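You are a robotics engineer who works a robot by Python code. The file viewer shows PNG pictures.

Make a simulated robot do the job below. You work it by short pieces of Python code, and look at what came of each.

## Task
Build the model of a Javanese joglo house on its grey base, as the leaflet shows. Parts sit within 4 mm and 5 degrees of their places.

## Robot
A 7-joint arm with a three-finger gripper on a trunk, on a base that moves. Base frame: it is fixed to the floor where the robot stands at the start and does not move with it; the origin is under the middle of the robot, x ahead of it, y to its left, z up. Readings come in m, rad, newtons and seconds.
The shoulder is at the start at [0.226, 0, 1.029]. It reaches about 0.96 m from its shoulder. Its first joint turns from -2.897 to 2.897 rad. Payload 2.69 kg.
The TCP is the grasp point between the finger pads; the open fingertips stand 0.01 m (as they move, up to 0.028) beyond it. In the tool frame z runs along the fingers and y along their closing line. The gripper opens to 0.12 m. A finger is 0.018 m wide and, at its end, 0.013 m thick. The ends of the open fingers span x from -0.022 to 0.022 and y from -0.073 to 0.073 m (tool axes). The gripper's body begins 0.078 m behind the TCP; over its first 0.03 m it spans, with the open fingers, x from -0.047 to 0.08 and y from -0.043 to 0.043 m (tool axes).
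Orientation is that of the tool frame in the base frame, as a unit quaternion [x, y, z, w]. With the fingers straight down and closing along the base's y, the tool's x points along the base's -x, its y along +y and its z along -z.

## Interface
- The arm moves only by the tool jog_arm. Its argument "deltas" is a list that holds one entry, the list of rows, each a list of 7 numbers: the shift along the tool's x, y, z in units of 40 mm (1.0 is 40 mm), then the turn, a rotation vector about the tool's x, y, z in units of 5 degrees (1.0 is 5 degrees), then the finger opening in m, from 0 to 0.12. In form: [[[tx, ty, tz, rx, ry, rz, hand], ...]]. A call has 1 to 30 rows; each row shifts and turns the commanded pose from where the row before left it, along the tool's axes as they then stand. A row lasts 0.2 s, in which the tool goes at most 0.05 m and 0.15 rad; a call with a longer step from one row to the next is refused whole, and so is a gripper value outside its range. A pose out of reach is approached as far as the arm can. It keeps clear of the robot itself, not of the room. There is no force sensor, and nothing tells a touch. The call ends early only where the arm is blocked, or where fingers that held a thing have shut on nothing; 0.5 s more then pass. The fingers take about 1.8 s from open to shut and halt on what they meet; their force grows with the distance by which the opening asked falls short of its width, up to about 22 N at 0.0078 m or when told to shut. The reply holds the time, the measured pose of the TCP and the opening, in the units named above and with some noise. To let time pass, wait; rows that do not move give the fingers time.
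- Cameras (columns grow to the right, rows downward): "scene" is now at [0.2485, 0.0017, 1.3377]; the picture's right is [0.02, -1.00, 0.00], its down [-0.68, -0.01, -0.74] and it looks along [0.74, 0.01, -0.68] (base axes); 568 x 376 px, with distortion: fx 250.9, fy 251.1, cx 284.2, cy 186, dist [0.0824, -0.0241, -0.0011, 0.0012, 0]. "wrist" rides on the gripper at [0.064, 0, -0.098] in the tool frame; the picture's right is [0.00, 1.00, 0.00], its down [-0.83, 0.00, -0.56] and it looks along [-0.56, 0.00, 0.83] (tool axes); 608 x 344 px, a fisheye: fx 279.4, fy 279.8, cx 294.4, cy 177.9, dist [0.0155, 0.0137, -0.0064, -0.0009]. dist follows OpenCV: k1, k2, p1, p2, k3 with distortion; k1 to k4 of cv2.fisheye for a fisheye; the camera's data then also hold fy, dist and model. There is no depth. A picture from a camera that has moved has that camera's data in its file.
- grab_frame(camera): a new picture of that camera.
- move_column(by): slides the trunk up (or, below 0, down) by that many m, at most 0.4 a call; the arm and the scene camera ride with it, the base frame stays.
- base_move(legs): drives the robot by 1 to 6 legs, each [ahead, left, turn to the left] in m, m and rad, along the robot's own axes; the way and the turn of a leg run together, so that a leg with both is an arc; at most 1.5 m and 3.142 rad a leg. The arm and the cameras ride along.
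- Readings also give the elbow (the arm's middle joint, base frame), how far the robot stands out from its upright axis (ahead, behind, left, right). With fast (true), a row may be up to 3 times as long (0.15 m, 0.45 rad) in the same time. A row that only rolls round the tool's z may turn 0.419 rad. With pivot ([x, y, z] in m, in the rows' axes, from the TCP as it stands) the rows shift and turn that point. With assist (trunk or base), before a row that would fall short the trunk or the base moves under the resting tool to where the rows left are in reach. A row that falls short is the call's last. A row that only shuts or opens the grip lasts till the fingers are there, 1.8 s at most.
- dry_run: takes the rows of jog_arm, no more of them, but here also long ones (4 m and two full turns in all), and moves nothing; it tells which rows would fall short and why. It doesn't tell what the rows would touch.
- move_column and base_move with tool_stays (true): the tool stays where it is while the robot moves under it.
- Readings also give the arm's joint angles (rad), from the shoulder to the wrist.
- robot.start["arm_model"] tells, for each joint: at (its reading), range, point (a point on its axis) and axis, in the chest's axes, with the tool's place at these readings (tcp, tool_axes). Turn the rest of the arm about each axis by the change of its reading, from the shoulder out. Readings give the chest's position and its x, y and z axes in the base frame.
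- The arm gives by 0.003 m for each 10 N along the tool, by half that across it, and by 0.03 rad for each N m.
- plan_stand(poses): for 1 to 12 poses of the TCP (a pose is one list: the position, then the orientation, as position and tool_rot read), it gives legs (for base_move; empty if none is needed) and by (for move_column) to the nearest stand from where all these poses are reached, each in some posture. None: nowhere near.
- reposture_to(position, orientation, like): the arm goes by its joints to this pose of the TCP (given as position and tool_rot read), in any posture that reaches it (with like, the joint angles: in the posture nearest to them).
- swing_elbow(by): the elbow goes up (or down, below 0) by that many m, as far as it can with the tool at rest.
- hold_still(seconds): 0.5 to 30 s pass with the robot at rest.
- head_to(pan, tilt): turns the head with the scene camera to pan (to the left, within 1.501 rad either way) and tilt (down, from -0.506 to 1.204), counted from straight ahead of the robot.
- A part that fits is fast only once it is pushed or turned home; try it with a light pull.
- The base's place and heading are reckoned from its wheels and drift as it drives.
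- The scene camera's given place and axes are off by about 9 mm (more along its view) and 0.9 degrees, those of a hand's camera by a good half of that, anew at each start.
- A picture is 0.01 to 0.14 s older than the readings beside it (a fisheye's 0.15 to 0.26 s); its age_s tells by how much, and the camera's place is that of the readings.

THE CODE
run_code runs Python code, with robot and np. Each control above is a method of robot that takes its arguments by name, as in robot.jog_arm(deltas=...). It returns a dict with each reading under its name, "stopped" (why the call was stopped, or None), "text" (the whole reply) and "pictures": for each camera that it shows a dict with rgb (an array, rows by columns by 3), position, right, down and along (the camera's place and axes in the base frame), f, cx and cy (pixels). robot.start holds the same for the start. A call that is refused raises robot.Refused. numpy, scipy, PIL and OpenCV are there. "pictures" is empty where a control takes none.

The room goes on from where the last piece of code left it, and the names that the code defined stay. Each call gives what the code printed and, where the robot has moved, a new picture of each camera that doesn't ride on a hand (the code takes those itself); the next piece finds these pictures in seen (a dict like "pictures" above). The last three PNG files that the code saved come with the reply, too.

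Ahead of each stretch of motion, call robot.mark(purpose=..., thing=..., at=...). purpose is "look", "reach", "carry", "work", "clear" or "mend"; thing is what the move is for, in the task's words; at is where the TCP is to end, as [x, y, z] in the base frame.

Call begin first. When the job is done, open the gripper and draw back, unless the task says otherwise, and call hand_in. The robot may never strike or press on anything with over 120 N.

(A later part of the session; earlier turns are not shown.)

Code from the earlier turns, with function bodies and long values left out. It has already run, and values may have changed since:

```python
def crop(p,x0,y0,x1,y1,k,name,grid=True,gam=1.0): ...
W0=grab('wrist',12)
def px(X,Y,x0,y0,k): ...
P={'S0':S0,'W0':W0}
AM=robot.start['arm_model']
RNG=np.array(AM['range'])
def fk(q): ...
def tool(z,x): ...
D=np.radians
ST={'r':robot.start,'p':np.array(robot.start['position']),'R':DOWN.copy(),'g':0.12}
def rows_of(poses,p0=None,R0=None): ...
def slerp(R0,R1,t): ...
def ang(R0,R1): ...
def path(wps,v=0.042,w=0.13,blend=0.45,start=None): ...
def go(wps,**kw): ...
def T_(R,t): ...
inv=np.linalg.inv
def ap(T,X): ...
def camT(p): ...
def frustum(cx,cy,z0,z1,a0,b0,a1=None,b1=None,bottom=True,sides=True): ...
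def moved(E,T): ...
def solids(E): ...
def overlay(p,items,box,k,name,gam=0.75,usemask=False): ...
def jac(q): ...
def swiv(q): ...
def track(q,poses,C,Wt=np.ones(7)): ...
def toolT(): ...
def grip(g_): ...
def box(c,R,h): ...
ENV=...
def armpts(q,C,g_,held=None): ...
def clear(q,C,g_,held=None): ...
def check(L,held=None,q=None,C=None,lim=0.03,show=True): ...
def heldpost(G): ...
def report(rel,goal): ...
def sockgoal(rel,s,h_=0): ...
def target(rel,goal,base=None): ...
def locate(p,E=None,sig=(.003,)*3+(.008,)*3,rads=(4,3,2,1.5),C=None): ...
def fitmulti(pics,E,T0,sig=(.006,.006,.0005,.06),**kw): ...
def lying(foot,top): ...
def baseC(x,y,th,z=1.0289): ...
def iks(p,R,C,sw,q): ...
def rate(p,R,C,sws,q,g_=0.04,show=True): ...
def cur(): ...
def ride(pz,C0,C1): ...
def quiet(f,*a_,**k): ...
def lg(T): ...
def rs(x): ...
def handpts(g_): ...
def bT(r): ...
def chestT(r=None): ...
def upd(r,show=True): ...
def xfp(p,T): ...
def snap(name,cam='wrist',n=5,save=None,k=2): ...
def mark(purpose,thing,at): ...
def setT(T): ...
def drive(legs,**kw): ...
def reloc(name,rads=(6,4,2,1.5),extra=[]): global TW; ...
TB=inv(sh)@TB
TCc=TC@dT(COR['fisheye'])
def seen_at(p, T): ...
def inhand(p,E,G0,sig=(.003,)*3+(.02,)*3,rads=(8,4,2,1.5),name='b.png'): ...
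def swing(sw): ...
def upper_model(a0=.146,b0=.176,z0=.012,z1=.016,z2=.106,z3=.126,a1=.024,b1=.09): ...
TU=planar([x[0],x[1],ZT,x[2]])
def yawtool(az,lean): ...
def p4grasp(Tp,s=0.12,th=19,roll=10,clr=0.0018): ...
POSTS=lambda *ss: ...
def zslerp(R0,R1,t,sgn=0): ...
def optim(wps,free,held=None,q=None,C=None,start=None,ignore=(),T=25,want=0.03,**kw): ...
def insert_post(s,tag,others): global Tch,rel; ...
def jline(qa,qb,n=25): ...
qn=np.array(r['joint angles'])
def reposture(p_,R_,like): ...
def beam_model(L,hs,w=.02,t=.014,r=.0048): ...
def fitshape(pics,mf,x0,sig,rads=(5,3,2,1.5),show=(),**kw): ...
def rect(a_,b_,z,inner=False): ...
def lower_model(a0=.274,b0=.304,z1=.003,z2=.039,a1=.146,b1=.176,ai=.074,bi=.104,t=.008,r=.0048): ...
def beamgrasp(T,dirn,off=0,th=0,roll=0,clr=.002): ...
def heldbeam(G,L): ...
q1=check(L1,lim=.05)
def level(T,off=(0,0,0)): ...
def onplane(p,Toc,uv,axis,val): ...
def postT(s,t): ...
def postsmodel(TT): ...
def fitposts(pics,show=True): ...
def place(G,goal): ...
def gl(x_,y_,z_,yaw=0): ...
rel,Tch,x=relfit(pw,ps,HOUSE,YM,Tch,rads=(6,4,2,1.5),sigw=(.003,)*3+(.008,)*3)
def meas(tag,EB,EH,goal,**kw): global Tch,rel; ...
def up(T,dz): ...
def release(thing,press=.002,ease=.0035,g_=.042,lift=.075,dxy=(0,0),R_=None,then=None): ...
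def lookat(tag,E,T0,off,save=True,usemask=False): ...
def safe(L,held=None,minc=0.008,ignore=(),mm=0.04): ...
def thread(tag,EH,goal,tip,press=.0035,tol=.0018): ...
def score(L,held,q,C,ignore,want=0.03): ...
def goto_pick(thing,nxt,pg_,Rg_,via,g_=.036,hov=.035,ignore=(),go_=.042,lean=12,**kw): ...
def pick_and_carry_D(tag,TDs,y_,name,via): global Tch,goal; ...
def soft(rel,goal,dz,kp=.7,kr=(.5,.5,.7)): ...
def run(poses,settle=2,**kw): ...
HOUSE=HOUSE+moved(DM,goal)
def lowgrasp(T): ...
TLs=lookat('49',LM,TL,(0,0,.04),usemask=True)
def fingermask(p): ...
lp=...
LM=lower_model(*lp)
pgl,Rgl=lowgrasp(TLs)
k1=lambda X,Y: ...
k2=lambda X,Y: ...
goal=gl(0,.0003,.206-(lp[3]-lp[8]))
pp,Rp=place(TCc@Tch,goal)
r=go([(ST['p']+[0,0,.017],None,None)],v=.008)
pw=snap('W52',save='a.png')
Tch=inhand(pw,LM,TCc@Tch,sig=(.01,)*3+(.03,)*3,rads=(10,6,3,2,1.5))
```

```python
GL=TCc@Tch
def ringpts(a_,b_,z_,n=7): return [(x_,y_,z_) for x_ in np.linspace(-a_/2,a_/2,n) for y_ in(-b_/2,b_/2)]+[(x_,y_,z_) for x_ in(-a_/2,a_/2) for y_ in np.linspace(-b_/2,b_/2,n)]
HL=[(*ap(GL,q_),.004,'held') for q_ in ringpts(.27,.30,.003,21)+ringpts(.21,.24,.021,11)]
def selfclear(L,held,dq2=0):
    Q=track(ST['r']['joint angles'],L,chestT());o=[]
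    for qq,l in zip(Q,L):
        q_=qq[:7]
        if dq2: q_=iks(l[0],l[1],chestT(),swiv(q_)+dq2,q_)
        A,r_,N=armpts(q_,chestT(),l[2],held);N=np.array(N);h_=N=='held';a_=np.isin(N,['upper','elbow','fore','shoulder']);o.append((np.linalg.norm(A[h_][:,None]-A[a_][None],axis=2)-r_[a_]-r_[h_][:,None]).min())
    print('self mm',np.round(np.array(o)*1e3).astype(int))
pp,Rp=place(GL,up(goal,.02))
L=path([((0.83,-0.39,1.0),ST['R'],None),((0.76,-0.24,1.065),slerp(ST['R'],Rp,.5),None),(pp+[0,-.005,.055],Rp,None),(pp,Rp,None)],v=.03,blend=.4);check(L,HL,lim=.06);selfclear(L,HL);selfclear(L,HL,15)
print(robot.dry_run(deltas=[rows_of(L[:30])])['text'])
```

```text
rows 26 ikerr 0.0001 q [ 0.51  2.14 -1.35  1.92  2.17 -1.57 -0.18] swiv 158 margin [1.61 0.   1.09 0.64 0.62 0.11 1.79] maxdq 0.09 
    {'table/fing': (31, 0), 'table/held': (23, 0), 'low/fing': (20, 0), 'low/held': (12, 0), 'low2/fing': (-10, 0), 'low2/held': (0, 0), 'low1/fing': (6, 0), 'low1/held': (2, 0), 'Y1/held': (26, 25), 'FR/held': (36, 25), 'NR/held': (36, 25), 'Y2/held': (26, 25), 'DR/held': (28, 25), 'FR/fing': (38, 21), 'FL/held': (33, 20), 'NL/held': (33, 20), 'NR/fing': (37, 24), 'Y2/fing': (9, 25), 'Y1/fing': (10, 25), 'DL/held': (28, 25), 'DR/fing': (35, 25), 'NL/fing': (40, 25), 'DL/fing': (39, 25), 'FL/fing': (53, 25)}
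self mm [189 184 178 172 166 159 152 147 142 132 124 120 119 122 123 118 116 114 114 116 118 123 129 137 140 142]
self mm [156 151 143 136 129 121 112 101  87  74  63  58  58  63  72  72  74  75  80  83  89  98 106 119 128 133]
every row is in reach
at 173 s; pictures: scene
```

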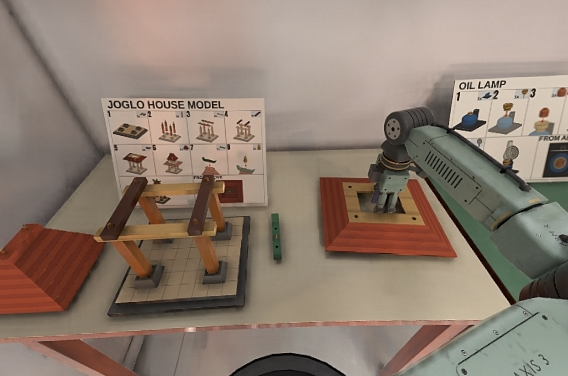

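```python
for k in['low','low1','low2']:ENV.pop(k)
r=run(L)
_snap=snap
def snap(name,cam='wrist',**kw):
    p=_snap(name,cam,**kw)
    if cam=='wrist':fingermask(p)
    return p
def framesolids():
    a0,b0,z1,z2,a1,b1,ai,bi,t,_=lp;S=[]
    for s_ in(1,-1):
        S+=solids(frustum(s_*(a1+ai)/4,0,z2-t,z2,(a1-ai)/2,b1))+solids(frustum(0,s_*(b1+bi)/4,z2-t,z2,a1,(b1-bi)/2))
    _,n,d_,_=solids(frustum(0,0,z1,z2,a0,b0,a1,b1))[0]
    for i in range(4):S.append(('solid',np.vstack([n,-n[i]]),np.r_[d_,-(d_[i]-.004)],None))
    return S
LM2=LM+framesolids();T0=Tch.copy()
meas('53',HOUSE,LM2,goal,sigh=(.001,)*3+(.005,)*3);print('slip',lg(inv(T0)@Tch));crop(P['W53'],0,0,608,344,2,'c.png',gam=.7)
```

```text
t 180.3 stopped None pos [0.6915 0.0897 1.0042] err mm [ 1.6  2.6 -0.2] deg [-0.09  0.06 -0.04] grip 0.052 
  q [0.449, 1.972, -1.26, 1.92, 2.058, -1.703, -0.086] sw 170 elbow [0.6556, -0.2679, 1.1756] chest [0.246, -0.1534, 1.0261]
n [758, 767, 336, 408] med px 0.19
[[ 0.0012 -0.003  -0.0027 -0.0043 -0.0022  0.0062]
 [ 0.     -0.0001 -0.0001 -0.0027 -0.0004  0.0007]
 [ 0.0021  0.0017  0.0003  0.0008 -0.0029  0.0028]]
offset mm [ 1.04  0.21 19.47] deg [ 0.13  0.03 -0.4 ]
slip [ 0.     -0.0001 -0.0001 -0.0027 -0.0004  0.0007]
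at 181 s; pictures: scene, a.png, b.png, c.png
```

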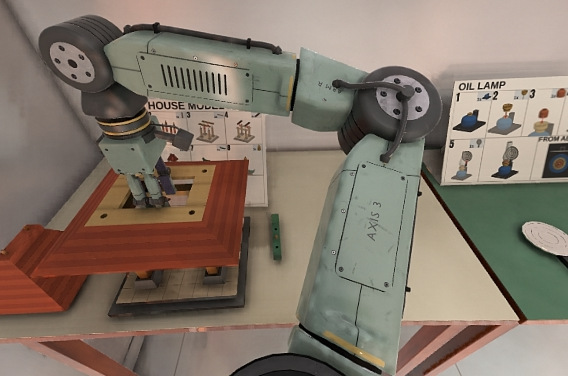

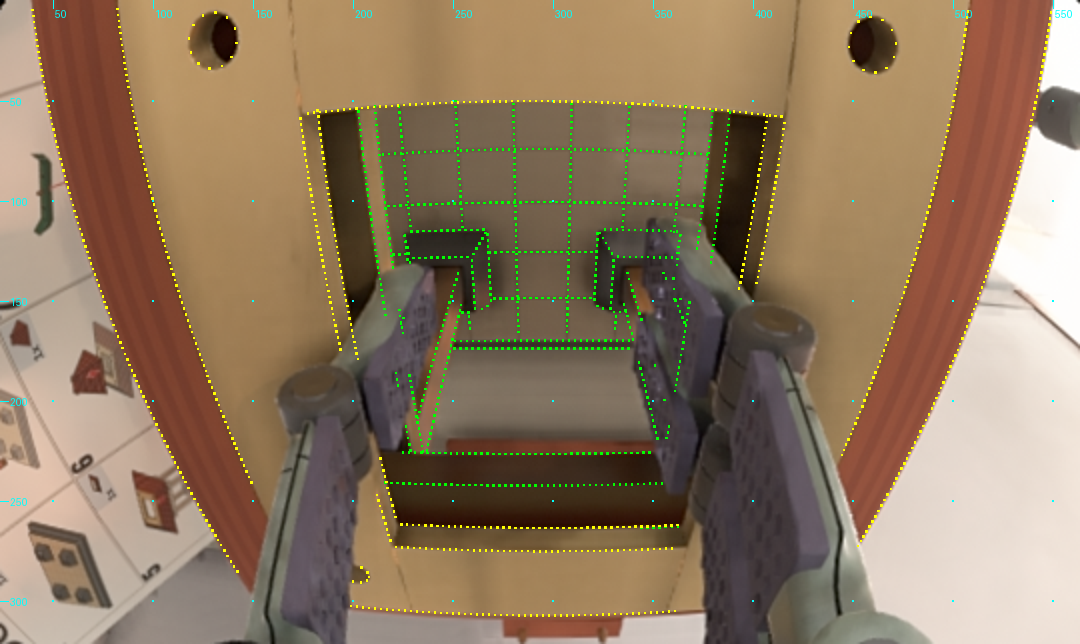

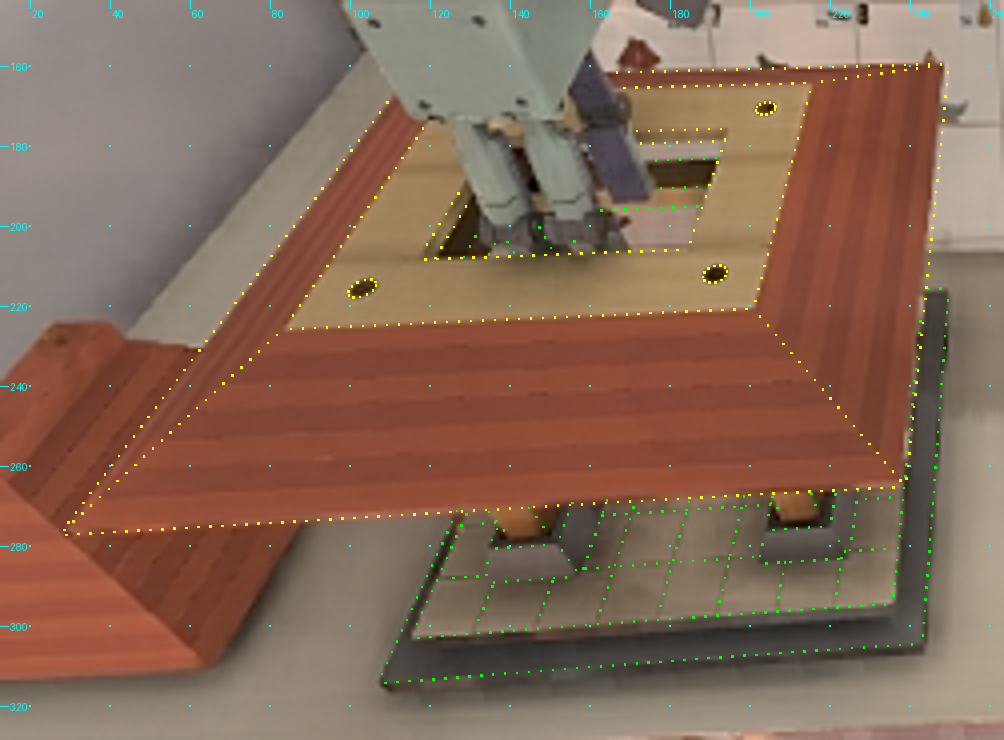

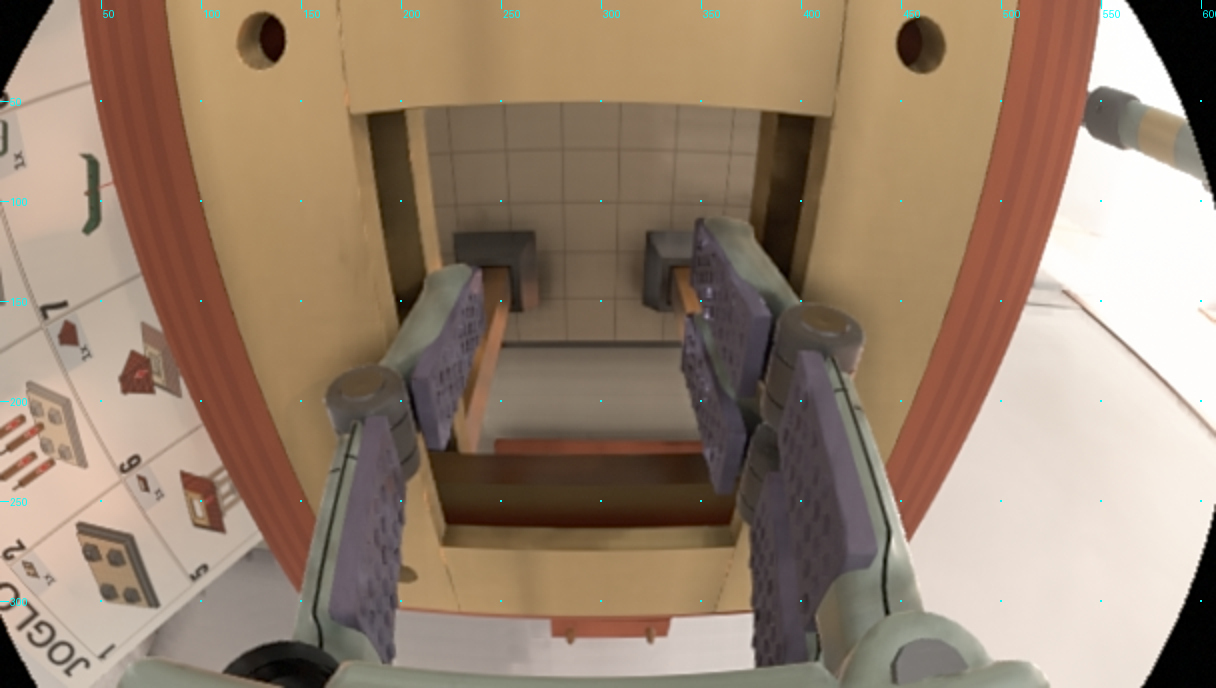

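```python
SH=(.0007,)*3+(.004,)*3
go([soft(rel,goal,.011,kp=.9,kr=(.7,.7,1))],v=.008);meas('54',HOUSE,LM2,goal,sigh=SH,save=False)
if np.linalg.norm((rel-goal)[:2,3])<.0016 and ang(rel[:3,:3],goal[:3,:3])<.012:
    go([soft(rel,goal,.007,kp=.6),soft(rel,goal,-.0025,kp=.6)],v=.005,blend=.2);meas('55',HOUSE,LM2,goal,sigh=(.002,)*3+(.01,)*3);print('slip',lg(inv(T0)@Tch))
```

```text
t 184.4 stopped None pos [0.6901 0.089  0.9949] err mm [ 1.1  2.1 -1.1] deg [-0.49  0.07 -0.12] grip 0.052 
  q [0.445, 1.963, -1.274, 1.932, 2.044, -1.698, -0.087] sw 170 elbow [0.6564, -0.2667, 1.1724] chest [0.246, -0.1534, 1.0261]
n [791, 764, 302, 407] med px 0.19
[[ 0.0009 -0.0033 -0.0026 -0.0048 -0.0014  0.0024]
 [ 0.      0.     -0.      0.0003  0.0004 -0.0004]
 [ 0.0025  0.002   0.0006  0.0009 -0.0034  0.0035]]
offset mm [ 0.3  -0.22 10.53] deg [-0.32  0.07  0.12]
t 188.8 stopped None pos [0.6877 0.0899 0.9831] err mm [-1.1  2.9  0.2] deg [-0.    0.12  0.05] grip 0.052 
  q [0.45, 1.943, -1.285, 1.951, 2.025, -1.681, -0.082] sw 170 elbow [0.6615, -0.2671, 1.1663] chest [0.2457, -0.1535, 1.0262]
n [777, 767, 261, 403] med px 0.19
[[ 0.0017 -0.003  -0.0027 -0.0049 -0.0028  0.0037]
 [ 0.      0.     -0.      0.0004 -0.0006  0.0001]
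 [ 0.0026  0.0018  0.0008  0.0004 -0.0038  0.0035]]
offset mm [ 0.42 -0.25 -0.08] deg [ 0.23 -0.03  0.13]
slip [ 0.     -0.0001 -0.0002 -0.002  -0.0006  0.0005]
at 190 s; pictures: scene, a.png, b.png
```

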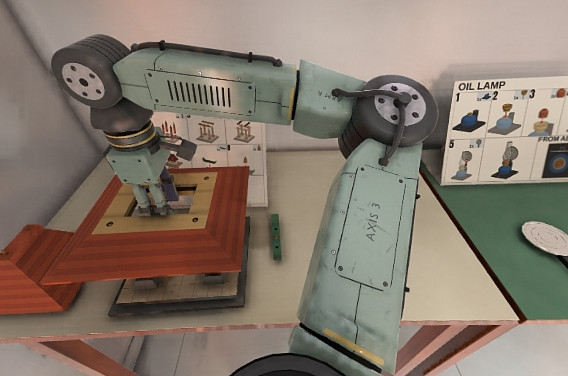

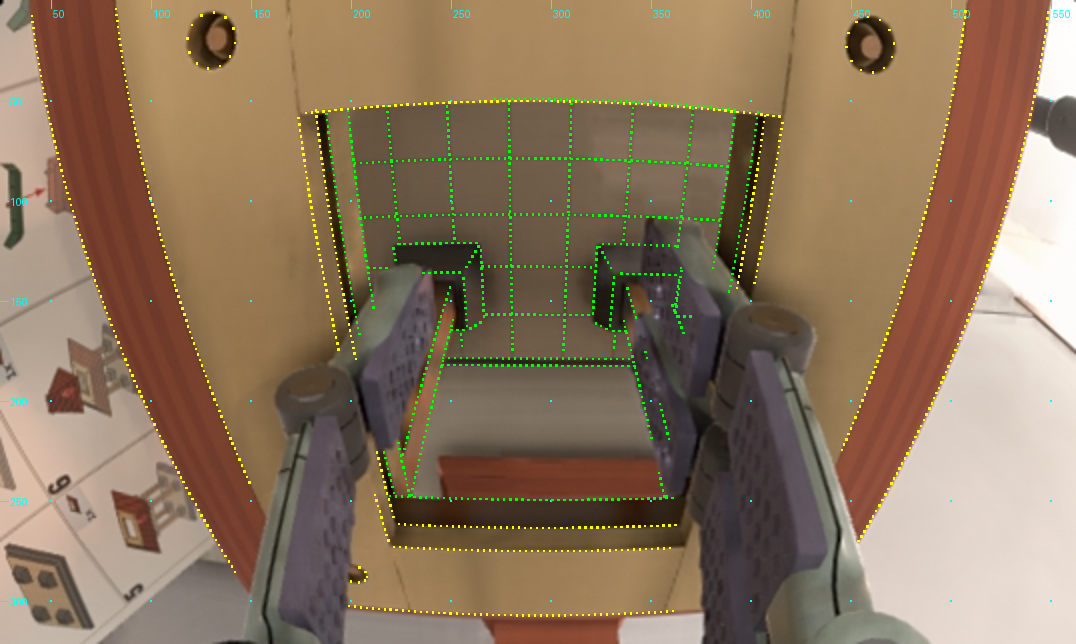

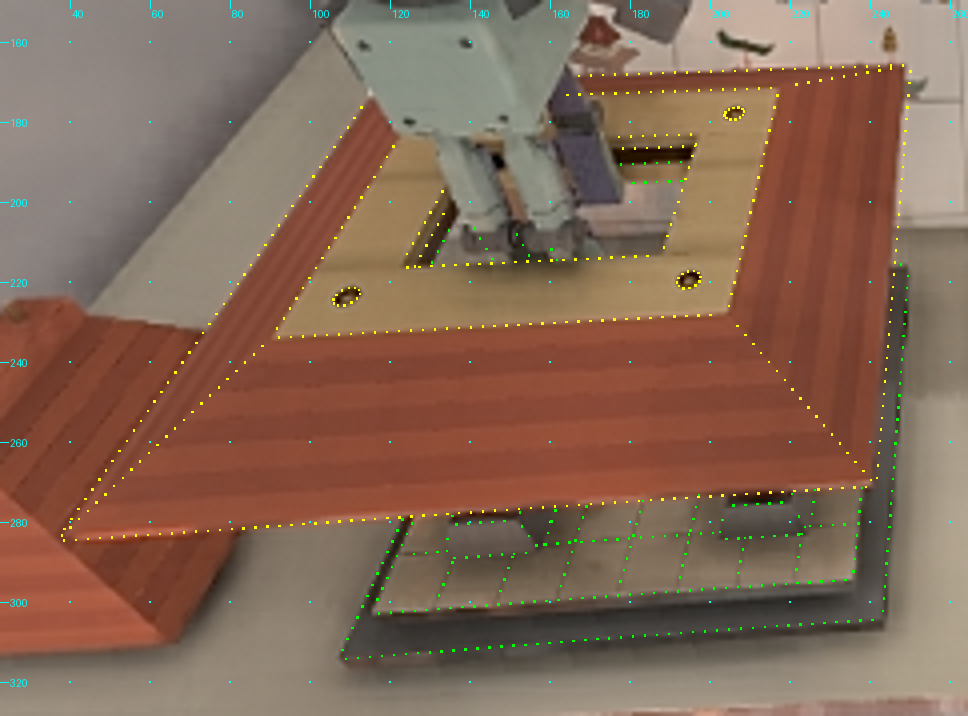

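```python
GLOW=gl(.0003,.0002,goal[2,3]);HOUSE=HOUSE+moved(LM2,GLOW)
p_,R0=ST['p'].copy(),ST['R'];mark('work','press the lower roof home',p_-[0,0,.002]);run([(p_-[0,0,.002],R0,.062)])
p1=p_+[0,0,.001];mark('clear','lower roof',p1+[0,0,.09]);r=run([(p1,R0,.062),(p1,R0,.042)])
for i,(z0,z1) in enumerate([(0,.012),(.012,.022),(.022,.032),(.032,.0405)]):
    f0=max(0,(z0-.004)/.0365);ENV['lo%d'%i]=box(ap(TB@GLOW,[0,0,(z0+z1)/2]),TB[:3,:3],[.138-f0*.062,.154-f0*.063,(z1-z0)/2])
_,upp=fitshape(['W1','S1','S14','W16','W29','W30b','W37','S38'],lambda a0,b0,z1,z2,z3,a1,b1:upper_model(a0,b0,z1-.0002,z1,z2,z3,a1,b1),[.6486,.3821,1.6356,.148,.177,.0125,.115,.13,.03,.084],[.003,.003,.02]+[.003]*7,rads=(4,3,2,1.5),show=[(4,'a.png')]);crop(P['W30b'],230,0,400,140,7,'b.png',gam=.6)
def upgrasp(T,th=12,dep=.0125):
    ax=T[:3,1]*np.sign(-T[0,1]);t=D(th);R_=tool(-ax*np.sin(t)+[0,0,-np.cos(t)],ax);p_=T[:3,3]+ax*(.024*np.sin(t));p_[2]=T[2,3]+upp[4]-dep+.0305*np.cos(t)+.022*np.sin(t);return p_,R_
pgu,Rgu=upgrasp(TU);GU=inv(T_(Rgu,pgu))@TU
L=path([(p1+[0,0,.11],R0,.042),(pgu+[0,-.06,.15],zslerp(R0,Rgu,.8),.046),(pgu+[0,0,.04],Rgu,.046),(pgu,Rgu,.046)]);q1=check(L,lim=.07)
rate(pgu,Rgu,chestT(),[180,165,150,135],q1)
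gU=gl(.0003,.0002,.214-upp[2],np.pi);pp,Rp=place(GU,up(gU,.05));print(Rp[:,0]);rate(pp,Rp,chestT(),[-170,180,170,160],ST['r']['joint angles']);
```

```text
t 190.2 stopped None pos [0.6876 0.09   0.9831] err mm [-1.2  3.   2.2] deg [-0.    0.12  0.05] grip 0.0525 
  q [0.45, 1.943, -1.285, 1.951, 2.023, -1.681, -0.08] sw 170 elbow [0.6554, -0.2686, 1.1656] chest [0.2455, -0.1536, 1.0263]
t 191.1 stopped None pos [0.6901 0.0876 0.9843] err mm [1.3 0.6 0.4] deg [-0.    0.12  0.05] grip 0.0424 
  q [0.454, 1.941, -1.285, 1.957, 2.023, -1.681, -0.08] sw 170 elbow [0.6597, -0.2706, 1.1654] chest [0.2458, -0.1535, 1.026]
Traceback (most recent call last):
  File "code99", line 7, in <module>
    _,upp=fitshape(['W1','S1','S14','W16','W29','W30b','W37','S38'],lambda a0,b0,z1,z2,z3,a1,b1:upper_model(a0,b0,z1-.0002,z1,z2,z3,a1,b1),[.6486,.3821,1.6356,.148,.177,.0125,.115,.13,.03,.084],[.003,.003,.02]+[.003]*7,rads=(4,3,2,1.5),show=[(4,'a.png')]);crop(P['W30b'],230,0,400,140,7,'b.png',gam=.6)
          ~~~~~~~~^^^^^^^^^^^^^^^^^^^^^^^^^^^^^^^^^^^^^^^^^^^^^^^^^^^^^^^^^^^^^^^^^^^^^^^^^^^^^^^^^^^^^^^^^^^^^^^^^^^^^^^^^^^^^^^^^^^^^^^^^^^^^^^^^^^^^^^^^^^^^^^^^^^^^^^^^^^^^^^^^^^^^^^^^^^^^^^^^^^^^^^^^^^^^^^^^^^^^^^^^^^^^^^^^^^^^^^^^^^^^^^^^^^^^^^^^^^^^
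  File "code64", line 5, in fitshape
    x,sd=efit(fn,np.r_[x0,np.zeros(6*len(pics))],np.r_[sig,np.tile([.0015]*3+[.003]*3,len(pics))],rads=rads,**kw);print(x[:n],'\n',sd[:n]);o=fn(x)
         ~~~~^^^^^^^^^^^^^^^^^^^^^^^^^^^^^^^^^^^^^^^^^^^^^^^^^^^^^^^^^^^^^^^^^^^^^^^^^^^^^^^^^^^^^^^^^^^^^^^^^^^^
  File "code14", line 85, in efit
    for p,E,T in fn(x):
                 ~~^^^
  File "code64", line 4, in <lambda>
    n=len(x0);fn=lambda x:[(P[k],mf(*x[3:n]),inv(camT(P[k])@dT(x[n+6*i:n+6+6*i]))@planar([x[0],x[1],ZT,x[2]])) for i,k in enumerate(pics)]
                            ~^^^
KeyError: 'S38'
at 191 s; pictures: scene
```

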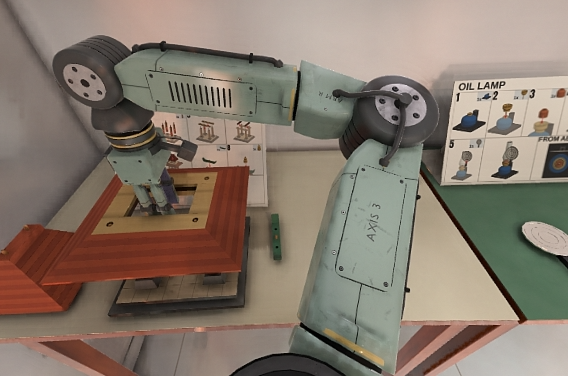

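```python
import inspect
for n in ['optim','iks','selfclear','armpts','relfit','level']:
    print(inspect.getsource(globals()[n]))
TU2,upp=fitshape(['W1','S1','S14','W16','W29','W30b','W37','S37'],lambda a0,b0,z1,z2,z3,a1,b1:upper_model(a0,b0,z1-.0002,z1,z2,z3,a1,b1),[.6486,.3821,1.6356,.148,.177,.0125,.115,.13,.03,.084],[.003,.003,.02]+[.003]*7,rads=(4,3,2,1.5),show=[(4,'a.png')])
s=snap('S56','scene');crop(s,0,0,568,376,2,'b.png')
```

```text
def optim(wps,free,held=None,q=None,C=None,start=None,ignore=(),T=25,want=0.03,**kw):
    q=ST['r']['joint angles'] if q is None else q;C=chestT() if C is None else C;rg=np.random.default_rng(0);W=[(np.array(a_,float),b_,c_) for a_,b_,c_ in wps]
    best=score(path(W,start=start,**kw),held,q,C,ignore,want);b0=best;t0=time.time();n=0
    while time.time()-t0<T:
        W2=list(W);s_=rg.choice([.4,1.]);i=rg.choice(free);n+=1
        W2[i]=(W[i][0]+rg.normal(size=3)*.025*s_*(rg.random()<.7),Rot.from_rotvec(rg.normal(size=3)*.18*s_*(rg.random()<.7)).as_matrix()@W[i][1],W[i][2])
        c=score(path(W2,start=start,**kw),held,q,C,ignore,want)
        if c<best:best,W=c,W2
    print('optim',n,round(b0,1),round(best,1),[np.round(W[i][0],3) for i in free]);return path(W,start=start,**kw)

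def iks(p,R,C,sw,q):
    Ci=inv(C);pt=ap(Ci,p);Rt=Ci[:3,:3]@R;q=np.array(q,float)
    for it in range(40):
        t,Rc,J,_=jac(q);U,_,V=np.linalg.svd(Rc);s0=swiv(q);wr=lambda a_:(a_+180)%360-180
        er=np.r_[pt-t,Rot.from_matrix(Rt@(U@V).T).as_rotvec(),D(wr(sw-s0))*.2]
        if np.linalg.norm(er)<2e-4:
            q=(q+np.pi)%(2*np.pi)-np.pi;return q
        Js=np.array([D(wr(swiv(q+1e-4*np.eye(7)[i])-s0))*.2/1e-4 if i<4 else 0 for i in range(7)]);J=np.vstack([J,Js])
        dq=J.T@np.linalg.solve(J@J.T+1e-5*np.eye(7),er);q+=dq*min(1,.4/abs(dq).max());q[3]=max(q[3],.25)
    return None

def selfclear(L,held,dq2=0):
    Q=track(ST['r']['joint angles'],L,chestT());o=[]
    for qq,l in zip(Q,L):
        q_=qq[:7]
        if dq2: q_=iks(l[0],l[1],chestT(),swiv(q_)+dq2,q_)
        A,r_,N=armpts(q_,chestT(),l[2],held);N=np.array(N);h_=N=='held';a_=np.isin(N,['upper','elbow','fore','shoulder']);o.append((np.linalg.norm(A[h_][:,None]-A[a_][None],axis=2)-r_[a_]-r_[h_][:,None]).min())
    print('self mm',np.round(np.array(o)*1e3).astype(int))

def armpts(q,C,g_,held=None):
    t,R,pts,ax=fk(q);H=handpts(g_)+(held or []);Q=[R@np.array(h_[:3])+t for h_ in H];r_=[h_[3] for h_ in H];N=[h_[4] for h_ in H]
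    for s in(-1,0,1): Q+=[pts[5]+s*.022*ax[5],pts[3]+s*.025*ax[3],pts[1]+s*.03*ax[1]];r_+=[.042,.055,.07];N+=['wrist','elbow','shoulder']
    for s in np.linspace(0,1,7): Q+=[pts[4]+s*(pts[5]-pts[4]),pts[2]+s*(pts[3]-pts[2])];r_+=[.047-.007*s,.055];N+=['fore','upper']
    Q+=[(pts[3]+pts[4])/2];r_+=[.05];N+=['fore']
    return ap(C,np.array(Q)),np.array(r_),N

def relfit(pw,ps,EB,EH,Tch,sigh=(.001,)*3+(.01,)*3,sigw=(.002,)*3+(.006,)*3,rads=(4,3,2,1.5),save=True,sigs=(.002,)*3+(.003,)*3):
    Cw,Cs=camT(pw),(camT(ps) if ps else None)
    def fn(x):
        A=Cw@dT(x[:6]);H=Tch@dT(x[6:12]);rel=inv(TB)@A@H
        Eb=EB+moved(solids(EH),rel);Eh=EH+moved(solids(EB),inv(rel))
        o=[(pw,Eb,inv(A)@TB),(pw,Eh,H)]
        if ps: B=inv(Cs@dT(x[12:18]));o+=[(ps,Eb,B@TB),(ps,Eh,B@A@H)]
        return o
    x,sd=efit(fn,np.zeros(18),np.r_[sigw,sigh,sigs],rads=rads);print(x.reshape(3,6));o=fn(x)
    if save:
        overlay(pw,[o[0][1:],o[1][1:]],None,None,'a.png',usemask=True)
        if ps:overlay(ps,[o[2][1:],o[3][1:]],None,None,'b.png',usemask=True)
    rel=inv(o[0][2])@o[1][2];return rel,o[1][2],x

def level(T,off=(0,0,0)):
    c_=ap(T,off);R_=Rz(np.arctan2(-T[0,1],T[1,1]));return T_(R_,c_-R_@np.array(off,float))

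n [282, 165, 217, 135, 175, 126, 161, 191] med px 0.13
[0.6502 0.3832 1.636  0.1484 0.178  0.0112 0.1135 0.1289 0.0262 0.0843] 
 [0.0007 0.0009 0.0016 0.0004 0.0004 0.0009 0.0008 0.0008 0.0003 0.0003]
at 191 s; pictures: a.png, b.png
```

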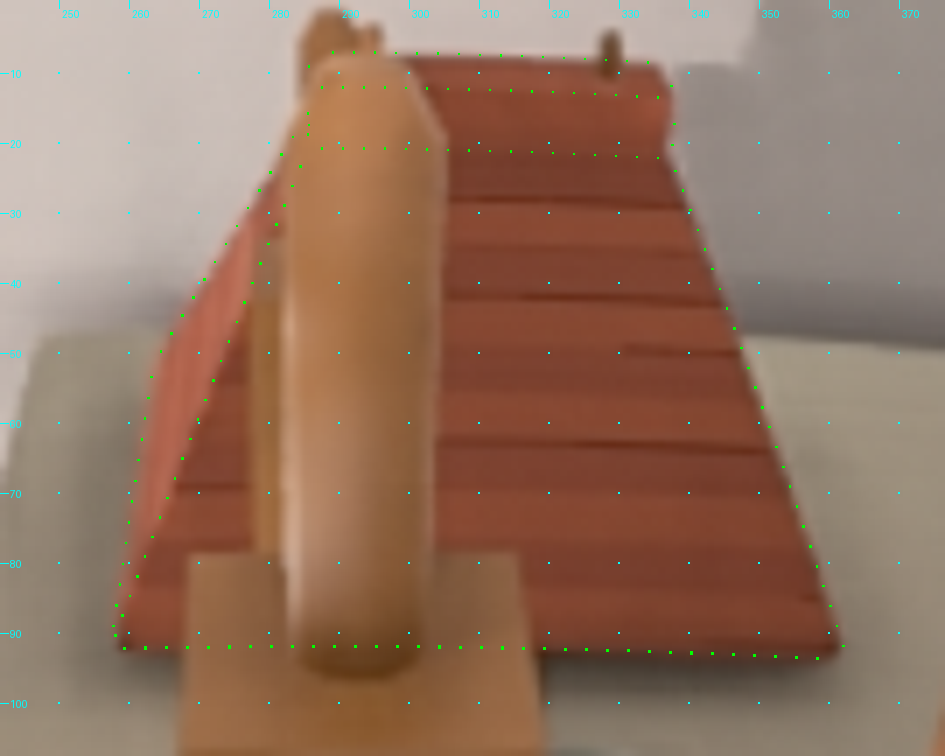

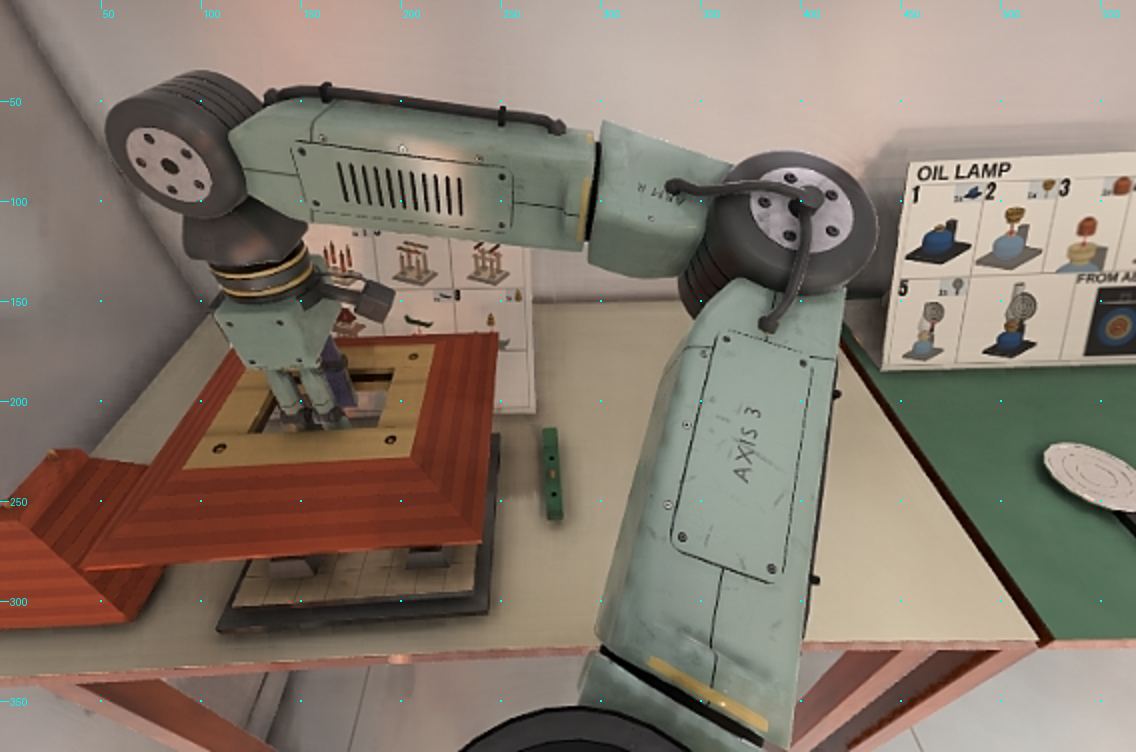

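```python
UM=upper_model(upp[0],upp[1],upp[2]-.0002,*upp[2:]);TU=TU2
for k,nm in(('S14','a.png'),('W1','b.png'),('W16','c.png')):
    overlay(P[k],[(UM,inv(camT(P[k]))@TU)],None,None,nm)
for k in ENV:print(k,np.round(ENV[k][0],3),np.round(ENV[k][2],3))
```

```text
table [ 0.847 -0.042  0.758] [0.3   0.555 0.02 ]
lwall [0.504 0.61  1.   ] [2.  0.1 1. ]
bwall [1.215 0.536 1.   ] [0.1 2.  1. ]
leaf [0.931 0.132 0.912] [0.003 0.211 0.151]
strut [0.985 0.138 0.8  ] [0.055 0.125 0.03 ]
strut2 [1.    0.139 0.9  ] [0.035 0.125 0.12 ]
oil [ 1.06  -0.84   0.911] [0.004 0.215 0.153]
base [0.689 0.089 0.8  ] [0.105 0.12  0.028]
FR [0.749 0.023 0.898] [0.01  0.01  0.095]
up0 [0.649 0.382 0.795] [0.088 0.074 0.018]
up1 [0.649 0.382 0.825] [0.078 0.061 0.012]
up2 [0.649 0.382 0.85 ] [0.067 0.047 0.013]
up3 [0.649 0.382 0.878] [0.055 0.032 0.015]
up4 [0.649 0.382 0.903] [0.042 0.015 0.016]
FL [0.738 0.163 0.898] [0.01  0.01  0.095]
NL [0.628 0.154 0.898] [0.01  0.01  0.095]
NR [0.64  0.014 0.898] [0.01  0.01  0.095]
ridge [ 0.75  -0.115  0.793] [0.07  0.012 0.015]
Y2 [0.744 0.093 0.963] [0.011 0.1   0.007]
Y1 [0.634 0.084 0.963] [0.011 0.1   0.007]
DL [0.683 0.158 0.977] [0.074 0.011 0.007]
DR [0.694 0.019 0.977] [0.074 0.011 0.007]
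lo0 [0.689 0.089 0.957] [0.138 0.154 0.006]
lo1 [0.689 0.089 0.968] [0.124 0.14  0.005]
lo2 [0.689 0.089 0.978] [0.107 0.123 0.005]
lo3 [0.689 0.089 0.988] [0.09  0.106 0.004]
at 191 s; pictures: a.png, b.png, c.png
```

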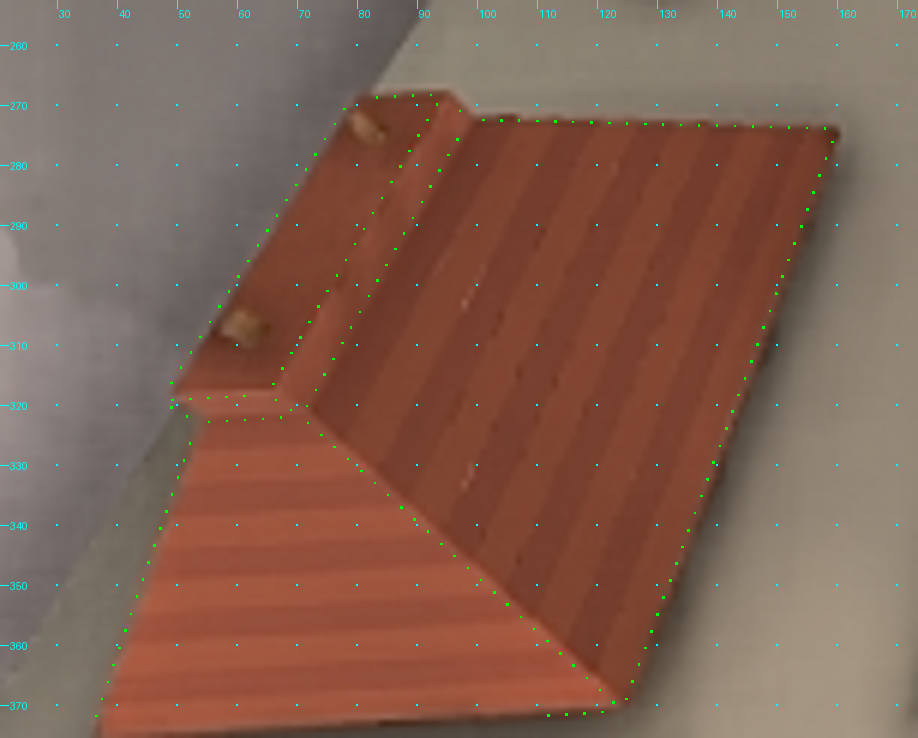

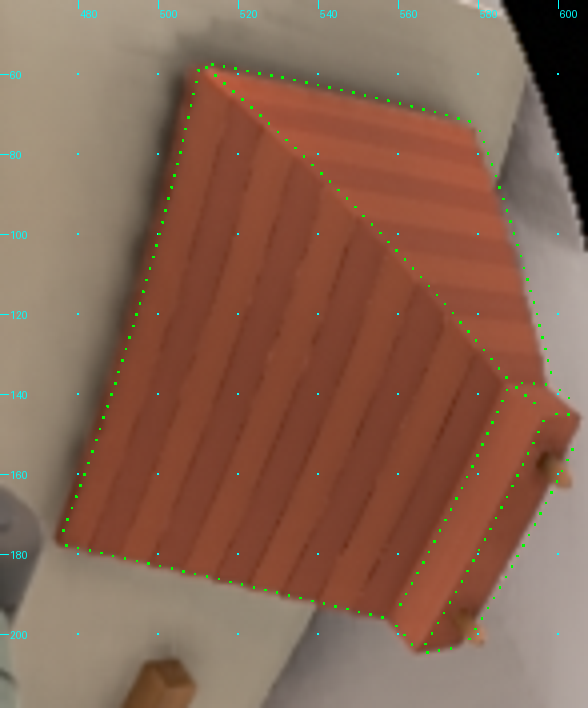

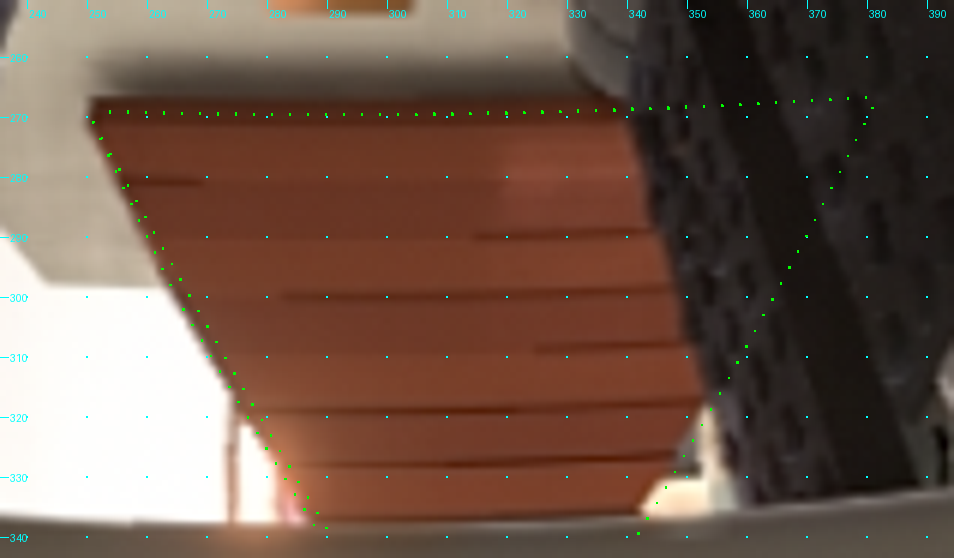

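```python
print(ST['r']['text'][:1500]);print(robot.start['text'][:1500])
def upgrasp(T,th=12,dep=.0125):
    ax=T[:3,1]*np.sign(-T[0,1]);t=D(th);R_=tool(-ax*np.sin(t)+[0,0,-np.cos(t)],ax);p_=T[:3,3]+ax*(.024*np.sin(t));p_[2]=T[2,3]+upp[4]-dep+.0305*np.cos(t)+.022*abs(np.sin(t));return p_,R_
gU=gl(.0003,.0002,.214-upp[2],np.pi)
q0=ST['r']['joint angles'];print(RNG.T)
for th in(0,6,12):
    pg_,Rg_=upgrasp(TU,th,.015);G_=inv(T_(Rg_,pg_))@TU;pp_,Rp_=place(G_,gU);print('th',th,pg_,pp_,np.degrees(np.arctan2(Rp_[1,0],Rp_[0,0])))
    rate(pg_,Rg_,chestT(),(140,155,170),q0);rate(pp_,Rp_,chestT(),(155,170,185),q0);rate(pp_+[0,0,.035],Rp_,chestT(),(170,185),q0)
```

```text
time: 191.1
position: [0.6898, 0.0864, 0.9843]
tool_rot: [0.737, -0.675, 0.0, 0.0]
gripper_width: 0.0424
joint angles: [0.454, 1.941, -1.285, 1.957, 2.023, -1.681, -0.08]
elbow: [0.6597, -0.2706, 1.1654]
joints allow a turn about the tool's z of: [3.142, -2.967]
trunk travel left (down, up): [-0.602, 0.011]
robot x, y, heading: [0.123, -0.1566, 0.001]
stands out: [0.631, 0.306, 0.306, 0.306]
chest position: [0.2458, -0.1535, 1.026]
chest axes: [[1.0, -0.0026, 0.0001], [0.0026, 1.0, 0.0], [-0.0001, 0.0, 1.0]]
head pan, tilt: [0.017, 0.745]
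time: 0.0
position: [0.4809, 0.1865, 1.0352]
tool_rot: [0.0, 1.0, 0.0, 0.0]
gripper_width: 0.1202
joint angles: [-1.749, 1.782, 0.941, 2.173, -2.135, -1.936, -0.599]
elbow: [0.1915, 0.3487, 1.1242]
trunk travel left (down, up): [-0.606, 0.007]
robot x, y, heading: [0.0016, 0.0024, -0.001]
stands out: [0.532, 0.306, 0.422, 0.306]
chest position: [0.1253, 0.0002, 1.0289]
chest axes: [[1.0, 0.0, 0.0], [0.0, 1.0, 0.0], [0.0, 0.0, 1.0]]
head pan, tilt: [0.017, 0.745]
[[-2.8623 -1.1519 -2.5656  0.0349 -2.8623 -2.0071 -3.002 ]
 [ 2.8623  2.1642  2.5656  2.5656  2.8623  2.0071  3.002 ]]
th 0 [0.6502 0.3832 0.9221] [0.6891 0.0888 1.125 ] -85.45798973893854
   sw 140 [ 1.69  2.29  2.    1.01  0.15 -1.12  1.97] margin -0.13 j2 None 80
   sw 155 [ 1.75  2.15  2.25  1.01 -0.08 -1.25  2.06] margin 0.01 j2 None 80
   sw 170 [ 1.77  2.    2.47  1.01 -0.29 -1.39  2.11] margin 0.10 j3 ('NR', 'elbow') 50
   sw 155 [-0.44 -2.14 -0.33  1.45  0.21 -1.49  0.23] margin -0.99 j2 None 80
   sw 170 [-0.53 -1.96 -0.21  1.45  0.07 -1.64  0.36] margin -0.81 j2 None 80
   sw 185 [ 2.5   2.11  3.06  1.45  3.08  2.31 -2.67] margin -0.50 j3 None 80
   sw 170 [-0.56 -2.01 -0.18  1.36  0.09 -1.7   0.33] margin -0.85 j2 None 80
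   sw 185 [ 2.48  2.16  3.09  1.36  3.1   2.36 -2.7 ] margin -0.52 j3 None 80
th 6 [0.6477 0.383  0.9243] [0.6893 0.0863 1.1271] -85.45798973893854
   sw 140 [ 1.7   2.31  2.03  1.08  0.04 -1.1   2.06] margin -0.15 j2 None 80
   sw 155 [ 1.76  2.16  2.27  1.08 -0.18 -1.24  2.14] margin 0.00 j2 None 80
   sw 170 [ 1.78  2.01  2.48  1.08 -0.39 -1.39  2.18] margin 0.08 j3 ('NR', 'elbow') 53
   sw 155 [-0.35 -2.14 -0.29  1.49  0.26 -1.39  0.19] margin -0.99 j2 None 80
   sw 170 [-0.45 -1.96 -0.18  1.49  0.11 -1.54  0.33] margin -0.81 j2 None 80
   sw 185 [ 2.58  2.11  3.09  1.49  3.11  2.21 -2.7 ] margin -0.52 j3 None 80
   sw 170 [-0.47 -2.01 -0.16  1.4   0.14 -1.6   0.3 ] margin -0.85 j2 None 80
   sw 185 [ 2.56  2.16  3.11  1.4   3.14  2.26 -2.72] margin -0.55 j3 None 80
th 12 [0.6452 0.3828 0.9261] [0.6895 0.0839 1.1289] -85.45798973893854
   sw 140 [ 1.7   2.33  2.05  1.15 -0.08 -1.09  2.15] margin -0.17 j2 None 80
   sw 155 [ 1.76  2.17  2.28  1.15 -0.29 -1.25  2.22] margin -0.01 j2 None 80
   sw 170 [ 1.77  2.01  2.49  1.15 -0.49 -1.41  2.24] margin 0.07 j3 ('NR', 'elbow') 53
   sw 155 [-0.25 -2.14 -0.26  1.53  0.31 -1.29  0.15] margin -0.98 j2 None 80
   sw 170 [-0.36 -1.95 -0.16  1.53  0.15 -1.43  0.29] margin -0.80 j2 None 80
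   sw 185 [ 2.67  2.1   3.1   1.53 -3.14  2.1  -2.73] margin -0.54 j3 None 80
   sw 170 [-0.38 -2.   -0.13  1.44  0.18 -1.49  0.27] margin -0.85 j2 None 80
   sw 185 [ 2.64  2.16  3.13  1.44 -3.1   2.15 -2.75] margin -0.56 j3 None 80
at 191 s; pictures: none, as the robot has not moved
```

```python
def uheld(G):
    return [(*ap(G,c),.004,'held') for c in ringpts(upp[0],upp[1],upp[2],7)+ringpts(.08,.11,.003,4)+ringpts(.09,.132,.06,4)]
p1=ST['p'].copy();R0=ST['R'].copy()
for th in(0,6,12):
    pg_,Rg_=upgrasp(TU,th,.015);G_=inv(T_(Rg_,pg_))@TU;pp_,Rp_=place(G_,gU);print('==== th',th)
    L=path([(p1+[0,0,.09],R0,.042),([.665,.28,1.06],zslerp(R0,Rg_,.7),.05),(pg_+[0,0,.1],Rg_,.05),(pg_+[0,0,.045],Rg_,.05)])
    q=check(L);q=check(path([(pg_,Rg_,.05)],start=L[-1]),q=q,lim=.06)
    H=uheld(G_);L2=path([(pg_+[0,0,.12],Rg_,0.026),([pg_[0],pg_[1]-.02,pp_[2]+.04],zslerp(Rg_,Rp_,.15),.026),(pp_+[0,.04,.045],Rp_,.026),(pp_+[0,0,.025],Rp_,.026)],start=(pg_,Rg_,.026))
    q=check(L2,H,q=q,lim=.05);q=check(path([(pp_,Rp_,.026)],start=L2[-1]),None,q=q)
print(robot.dry_run(deltas=[rows_of(L[:30])])['text'])
```

```text
==== th 0
rows 17 ikerr 0.0001 q [ 0.57  1.88 -0.94  0.95  2.56 -1.63  0.9 ] swiv -9 margin [2.27 0.   1.5  0.85 0.3  0.27 1.53] maxdq 0.21 
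    {'Y2/fing': (11, 0), 'Y1/fing': (11, 0), 'lo0/fing': (8, 0), 'lo1/fing': (-2, 0), 'lo2/fing': (-12, 0), 'lo3/fing': (-6, 0), 'up4/fing': (25, 16)}
rows 3 ikerr 0.0001 q [ 0.54  1.81 -0.9   1.01  2.59 -1.58  0.88] swiv -9 margin [2.3  0.3  1.64 0.93 0.27 0.39 2.11] maxdq 0.03 
    {'up2/fing': (32, 2), 'up3/fing': (2, 2), 'up4/fing': (6, 2), 'up1/fing': (57, 2)}
rows 19 ikerr 0.0001 q [ 0.68  2.16 -1.24  1.38  2.07 -1.83 -1.48] swiv -4 margin [2.14 0.   1.33 0.57 0.28 0.09 1.52] maxdq 0.21 
    {'table/held': (13, 0), 'up0/held': (-21, 0), 'up1/held': (-15, 1), 'up2/fing': (47, 0), 'up2/held': (-6, 0), 'up3/fing': (17, 0), 'up3/held': (-5, 2), 'up4/fing': (-6, 0), 'up4/held': (7, 3), 'lo0/held': (41, 18), 'lo1/held': (31, 18), 'lo2/held': (21, 18), 'Y1/held': (35, 18), 'lo3/held': (13, 18), 'NL/held': (13, 18), 'DL/held': (21, 18), 'FL/held': (13, 18), 'Y2/held': (35, 18), 'FR/held': (13, 18), 'DR/held': (21, 18), 'NR/held': (13, 18)}
rows 2 ikerr 0.0000 q [ 0.66  2.12 -1.22  1.45  2.09 -1.79 -1.5 ] swiv -4 margin [2.19 0.02 1.33 1.11 0.77 0.2  1.5 ] maxdq 0.03 
    {}
==== th 6
rows 17 ikerr 0.0001 q [ 0.5   1.84 -0.99  1.02  2.55 -1.58  0.88] swiv -12 margin [2.33 0.   1.48 0.85 0.31 0.32 1.53] maxdq 0.20 
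    {'Y2/fing': (11, 0), 'Y1/fing': (11, 0), 'lo0/fing': (8, 0), 'lo1/fing': (-2, 0), 'lo2/fing': (-12, 0), 'lo3/fing': (-6, 0), 'up4/fing': (27, 16)}
rows 3 ikerr 0.0001 q [ 0.48  1.77 -0.96  1.08  2.59 -1.52  0.87] swiv -12 margin [2.37 0.34 1.58 1.01 0.27 0.45 2.12] maxdq 0.03 
    {'up2/fing': (33, 2), 'up3/fing': (3, 2), 'up4/fing': (6, 2), 'up1/fing': (58, 2)}
rows 19 ikerr 0.0001 q [ 0.71  2.16 -1.26  1.42  2.15 -1.88 -1.51] swiv -4 margin [2.15 0.   1.31 0.68 0.29 0.1  1.49] maxdq 0.21 
    {'table/held': (13, 0), 'up0/held': (-21, 0), 'up1/held': (-15, 1), 'up2/fing': (48, 0), 'up2/held': (-6, 0), 'up3/fing': (18, 0), 'up3/held': (-5, 2), 'up4/fing': (-5, 0), 'up4/held': (7, 3), 'lo0/held': (41, 18), 'lo1/held': (31, 18), 'lo2/held': (21, 18), 'Y1/held': (35, 18), 'lo3/held': (13, 18), 'NL/held': (13, 18), 'DL/held': (21, 18), 'FL/held': (13, 18), 'Y2/held': (35, 18), 'FR/held': (13, 18), 'DR/held': (21, 18), 'NR/held': (13, 18)}
rows 2 ikerr 0.0000 q [ 0.7   2.12 -1.24  1.49  2.17 -1.84 -1.53] swiv -4 margin [2.16 0.02 1.31 1.08 0.7  0.15 1.47] maxdq 0.03 
    {}
==== th 12
rows 17 ikerr 0.0001 q [ 0.44  1.8  -1.05  1.1   2.54 -1.52  0.87] swiv -16 margin [2.34 0.   1.45 0.85 0.32 0.37 1.53] maxdq 0.20 
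    {'Y2/fing': (11, 0), 'Y1/fing': (11, 0), 'lo0/fing': (8, 0), 'lo1/fing': (-2, 0), 'lo2/fing': (-12, 0), 'lo3/fing': (-6, 0), 'up4/fing': (27, 16)}
rows 3 ikerr 0.0001 q [ 0.42  1.73 -1.    1.15  2.58 -1.46  0.86] swiv -16 margin [2.43 0.38 1.53 1.08 0.28 0.5  2.13] maxdq 0.03 
    {'up2/fing': (34, 2), 'up3/fing': (4, 2), 'up4/fing': (6, 2), 'up1/fing': (59, 2)}
rows 19 ikerr 0.0001 q [ 0.75  2.16 -1.27  1.47  2.23 -1.92 -1.53] swiv -3 margin [2.12 0.   1.29 0.78 0.29 0.06 1.47] maxdq 0.21 
    {'table/held': (13, 0), 'up0/held': (-21, 0), 'up1/held': (-15, 1), 'up2/fing': (48, 0), 'up2/held': (-6, 0), 'up3/fing': (18, 0), 'up3/held': (-6, 2), 'up4/fing': (-4, 0), 'up4/held': (8, 3), 'lo0/held': (41, 18), 'lo1/held': (31, 18), 'lo2/held': (21, 18), 'Y1/held': (35, 18), 'lo3/held': (13, 18), 'NL/held': (13, 18), 'DL/held': (21, 18), 'FL/held': (13, 18), 'Y2/held': (35, 18), 'FR/held': (13, 18), 'DR/held': (21, 18), 'NR/held': (13, 18)}
rows 2 ikerr 0.0000 q [ 0.73  2.12 -1.25  1.53  2.24 -1.89 -1.56] swiv -3 margin [2.12 0.02 1.3  1.03 0.62 0.1  1.44] maxdq 0.03 
    {}
every row is in reach
at 191 s; pictures: scene
```

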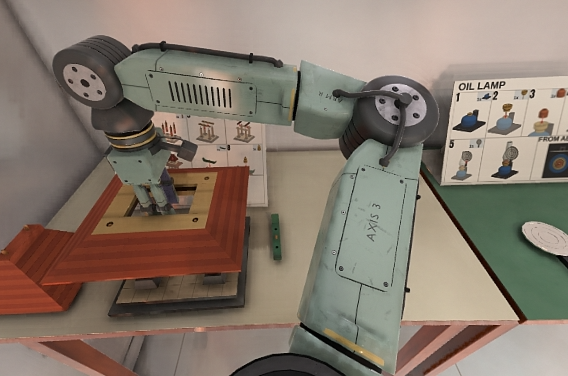

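```python
q0=np.array(ST['r']['joint angles']);print(swiv(q0),ap(chestT(),np.array(fk(q0)[2])),ap(chestT(),fk(q0)[0]),ST['p'],ST['pm'])
for q in([ 0.54,1.81,-0.9,1.01,2.59,-1.58,0.88],[1.77,2.,2.47,1.01,-0.29,-1.39,2.11]):
    print(swiv(np.array(q)),np.round(ap(chestT(),np.array(fk(np.array(q))[2])),3))
```

```text
-6.005155065695655 [[ 0.346  -0.1525  1.126 ]
 [ 0.346  -0.1525  1.026 ]
 [ 0.3275 -0.0486  1.0487]
 [ 0.3133  0.1948  1.1219]
 [ 0.4133  0.1622  1.1806]
 [ 0.6018  0.0328  1.2679]
 [ 0.6018  0.0328  1.1979]] [0.6019 0.0328 1.0325] [0.6888 0.0869 0.9839] [0.6901 0.0876 0.9843]
-8.953117021375602 [[ 0.346 -0.153  1.126]
 [ 0.346 -0.153  1.026]
 [ 0.336 -0.045  1.035]
 [ 0.348  0.207  1.063]
 [ 0.435  0.285  1.093]
 [ 0.65   0.383  1.155]
 [ 0.65   0.383  1.085]]
170.11958382752255 [[ 0.346 -0.153  1.126]
 [ 0.346 -0.153  1.026]
 [ 0.441 -0.109  1.055]
 [ 0.647  0.025  1.122]
 [ 0.67   0.141  1.139]
 [ 0.647  0.384  1.157]
 [ 0.647  0.384  1.087]]
at 191 s; pictures: none, as the robot has not moved
```

```python
print(AM.keys());
q0=np.array([j['at'] for j in AM['joints']]);print(q0)
qn=np.array(ST['r']['joint angles']);print(swiv(qn),ap(chestT(),fk(qn)[0]),ST['pm'])
import dis,types
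used={}
def gn(co):
    o={i.argval for i in dis.get_instructions(co) if i.opname=='LOAD_GLOBAL'}
    for c in co.co_consts:
        if isinstance(c,types.CodeType):o|=gn(c)
    return o
for nm_,f_ in list(globals().items()):
    if isinstance(f_,types.FunctionType) and f_.__globals__ is globals():
        for g__ in gn(f_.__code__):
            if g__ in globals() and not callable(globals()[g__]) and not isinstance(globals()[g__],types.ModuleType): used.setdefault(g__,[]).append(nm_)
print({k_:v_[:4] for k_,v_ in used.items()})
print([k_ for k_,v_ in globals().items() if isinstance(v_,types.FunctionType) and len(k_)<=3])
```

```text
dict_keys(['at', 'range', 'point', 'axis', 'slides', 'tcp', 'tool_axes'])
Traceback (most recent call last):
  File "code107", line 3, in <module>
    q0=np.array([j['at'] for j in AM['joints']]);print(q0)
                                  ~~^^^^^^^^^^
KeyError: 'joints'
at 191 s; pictures: none, as the robot has not moved
```

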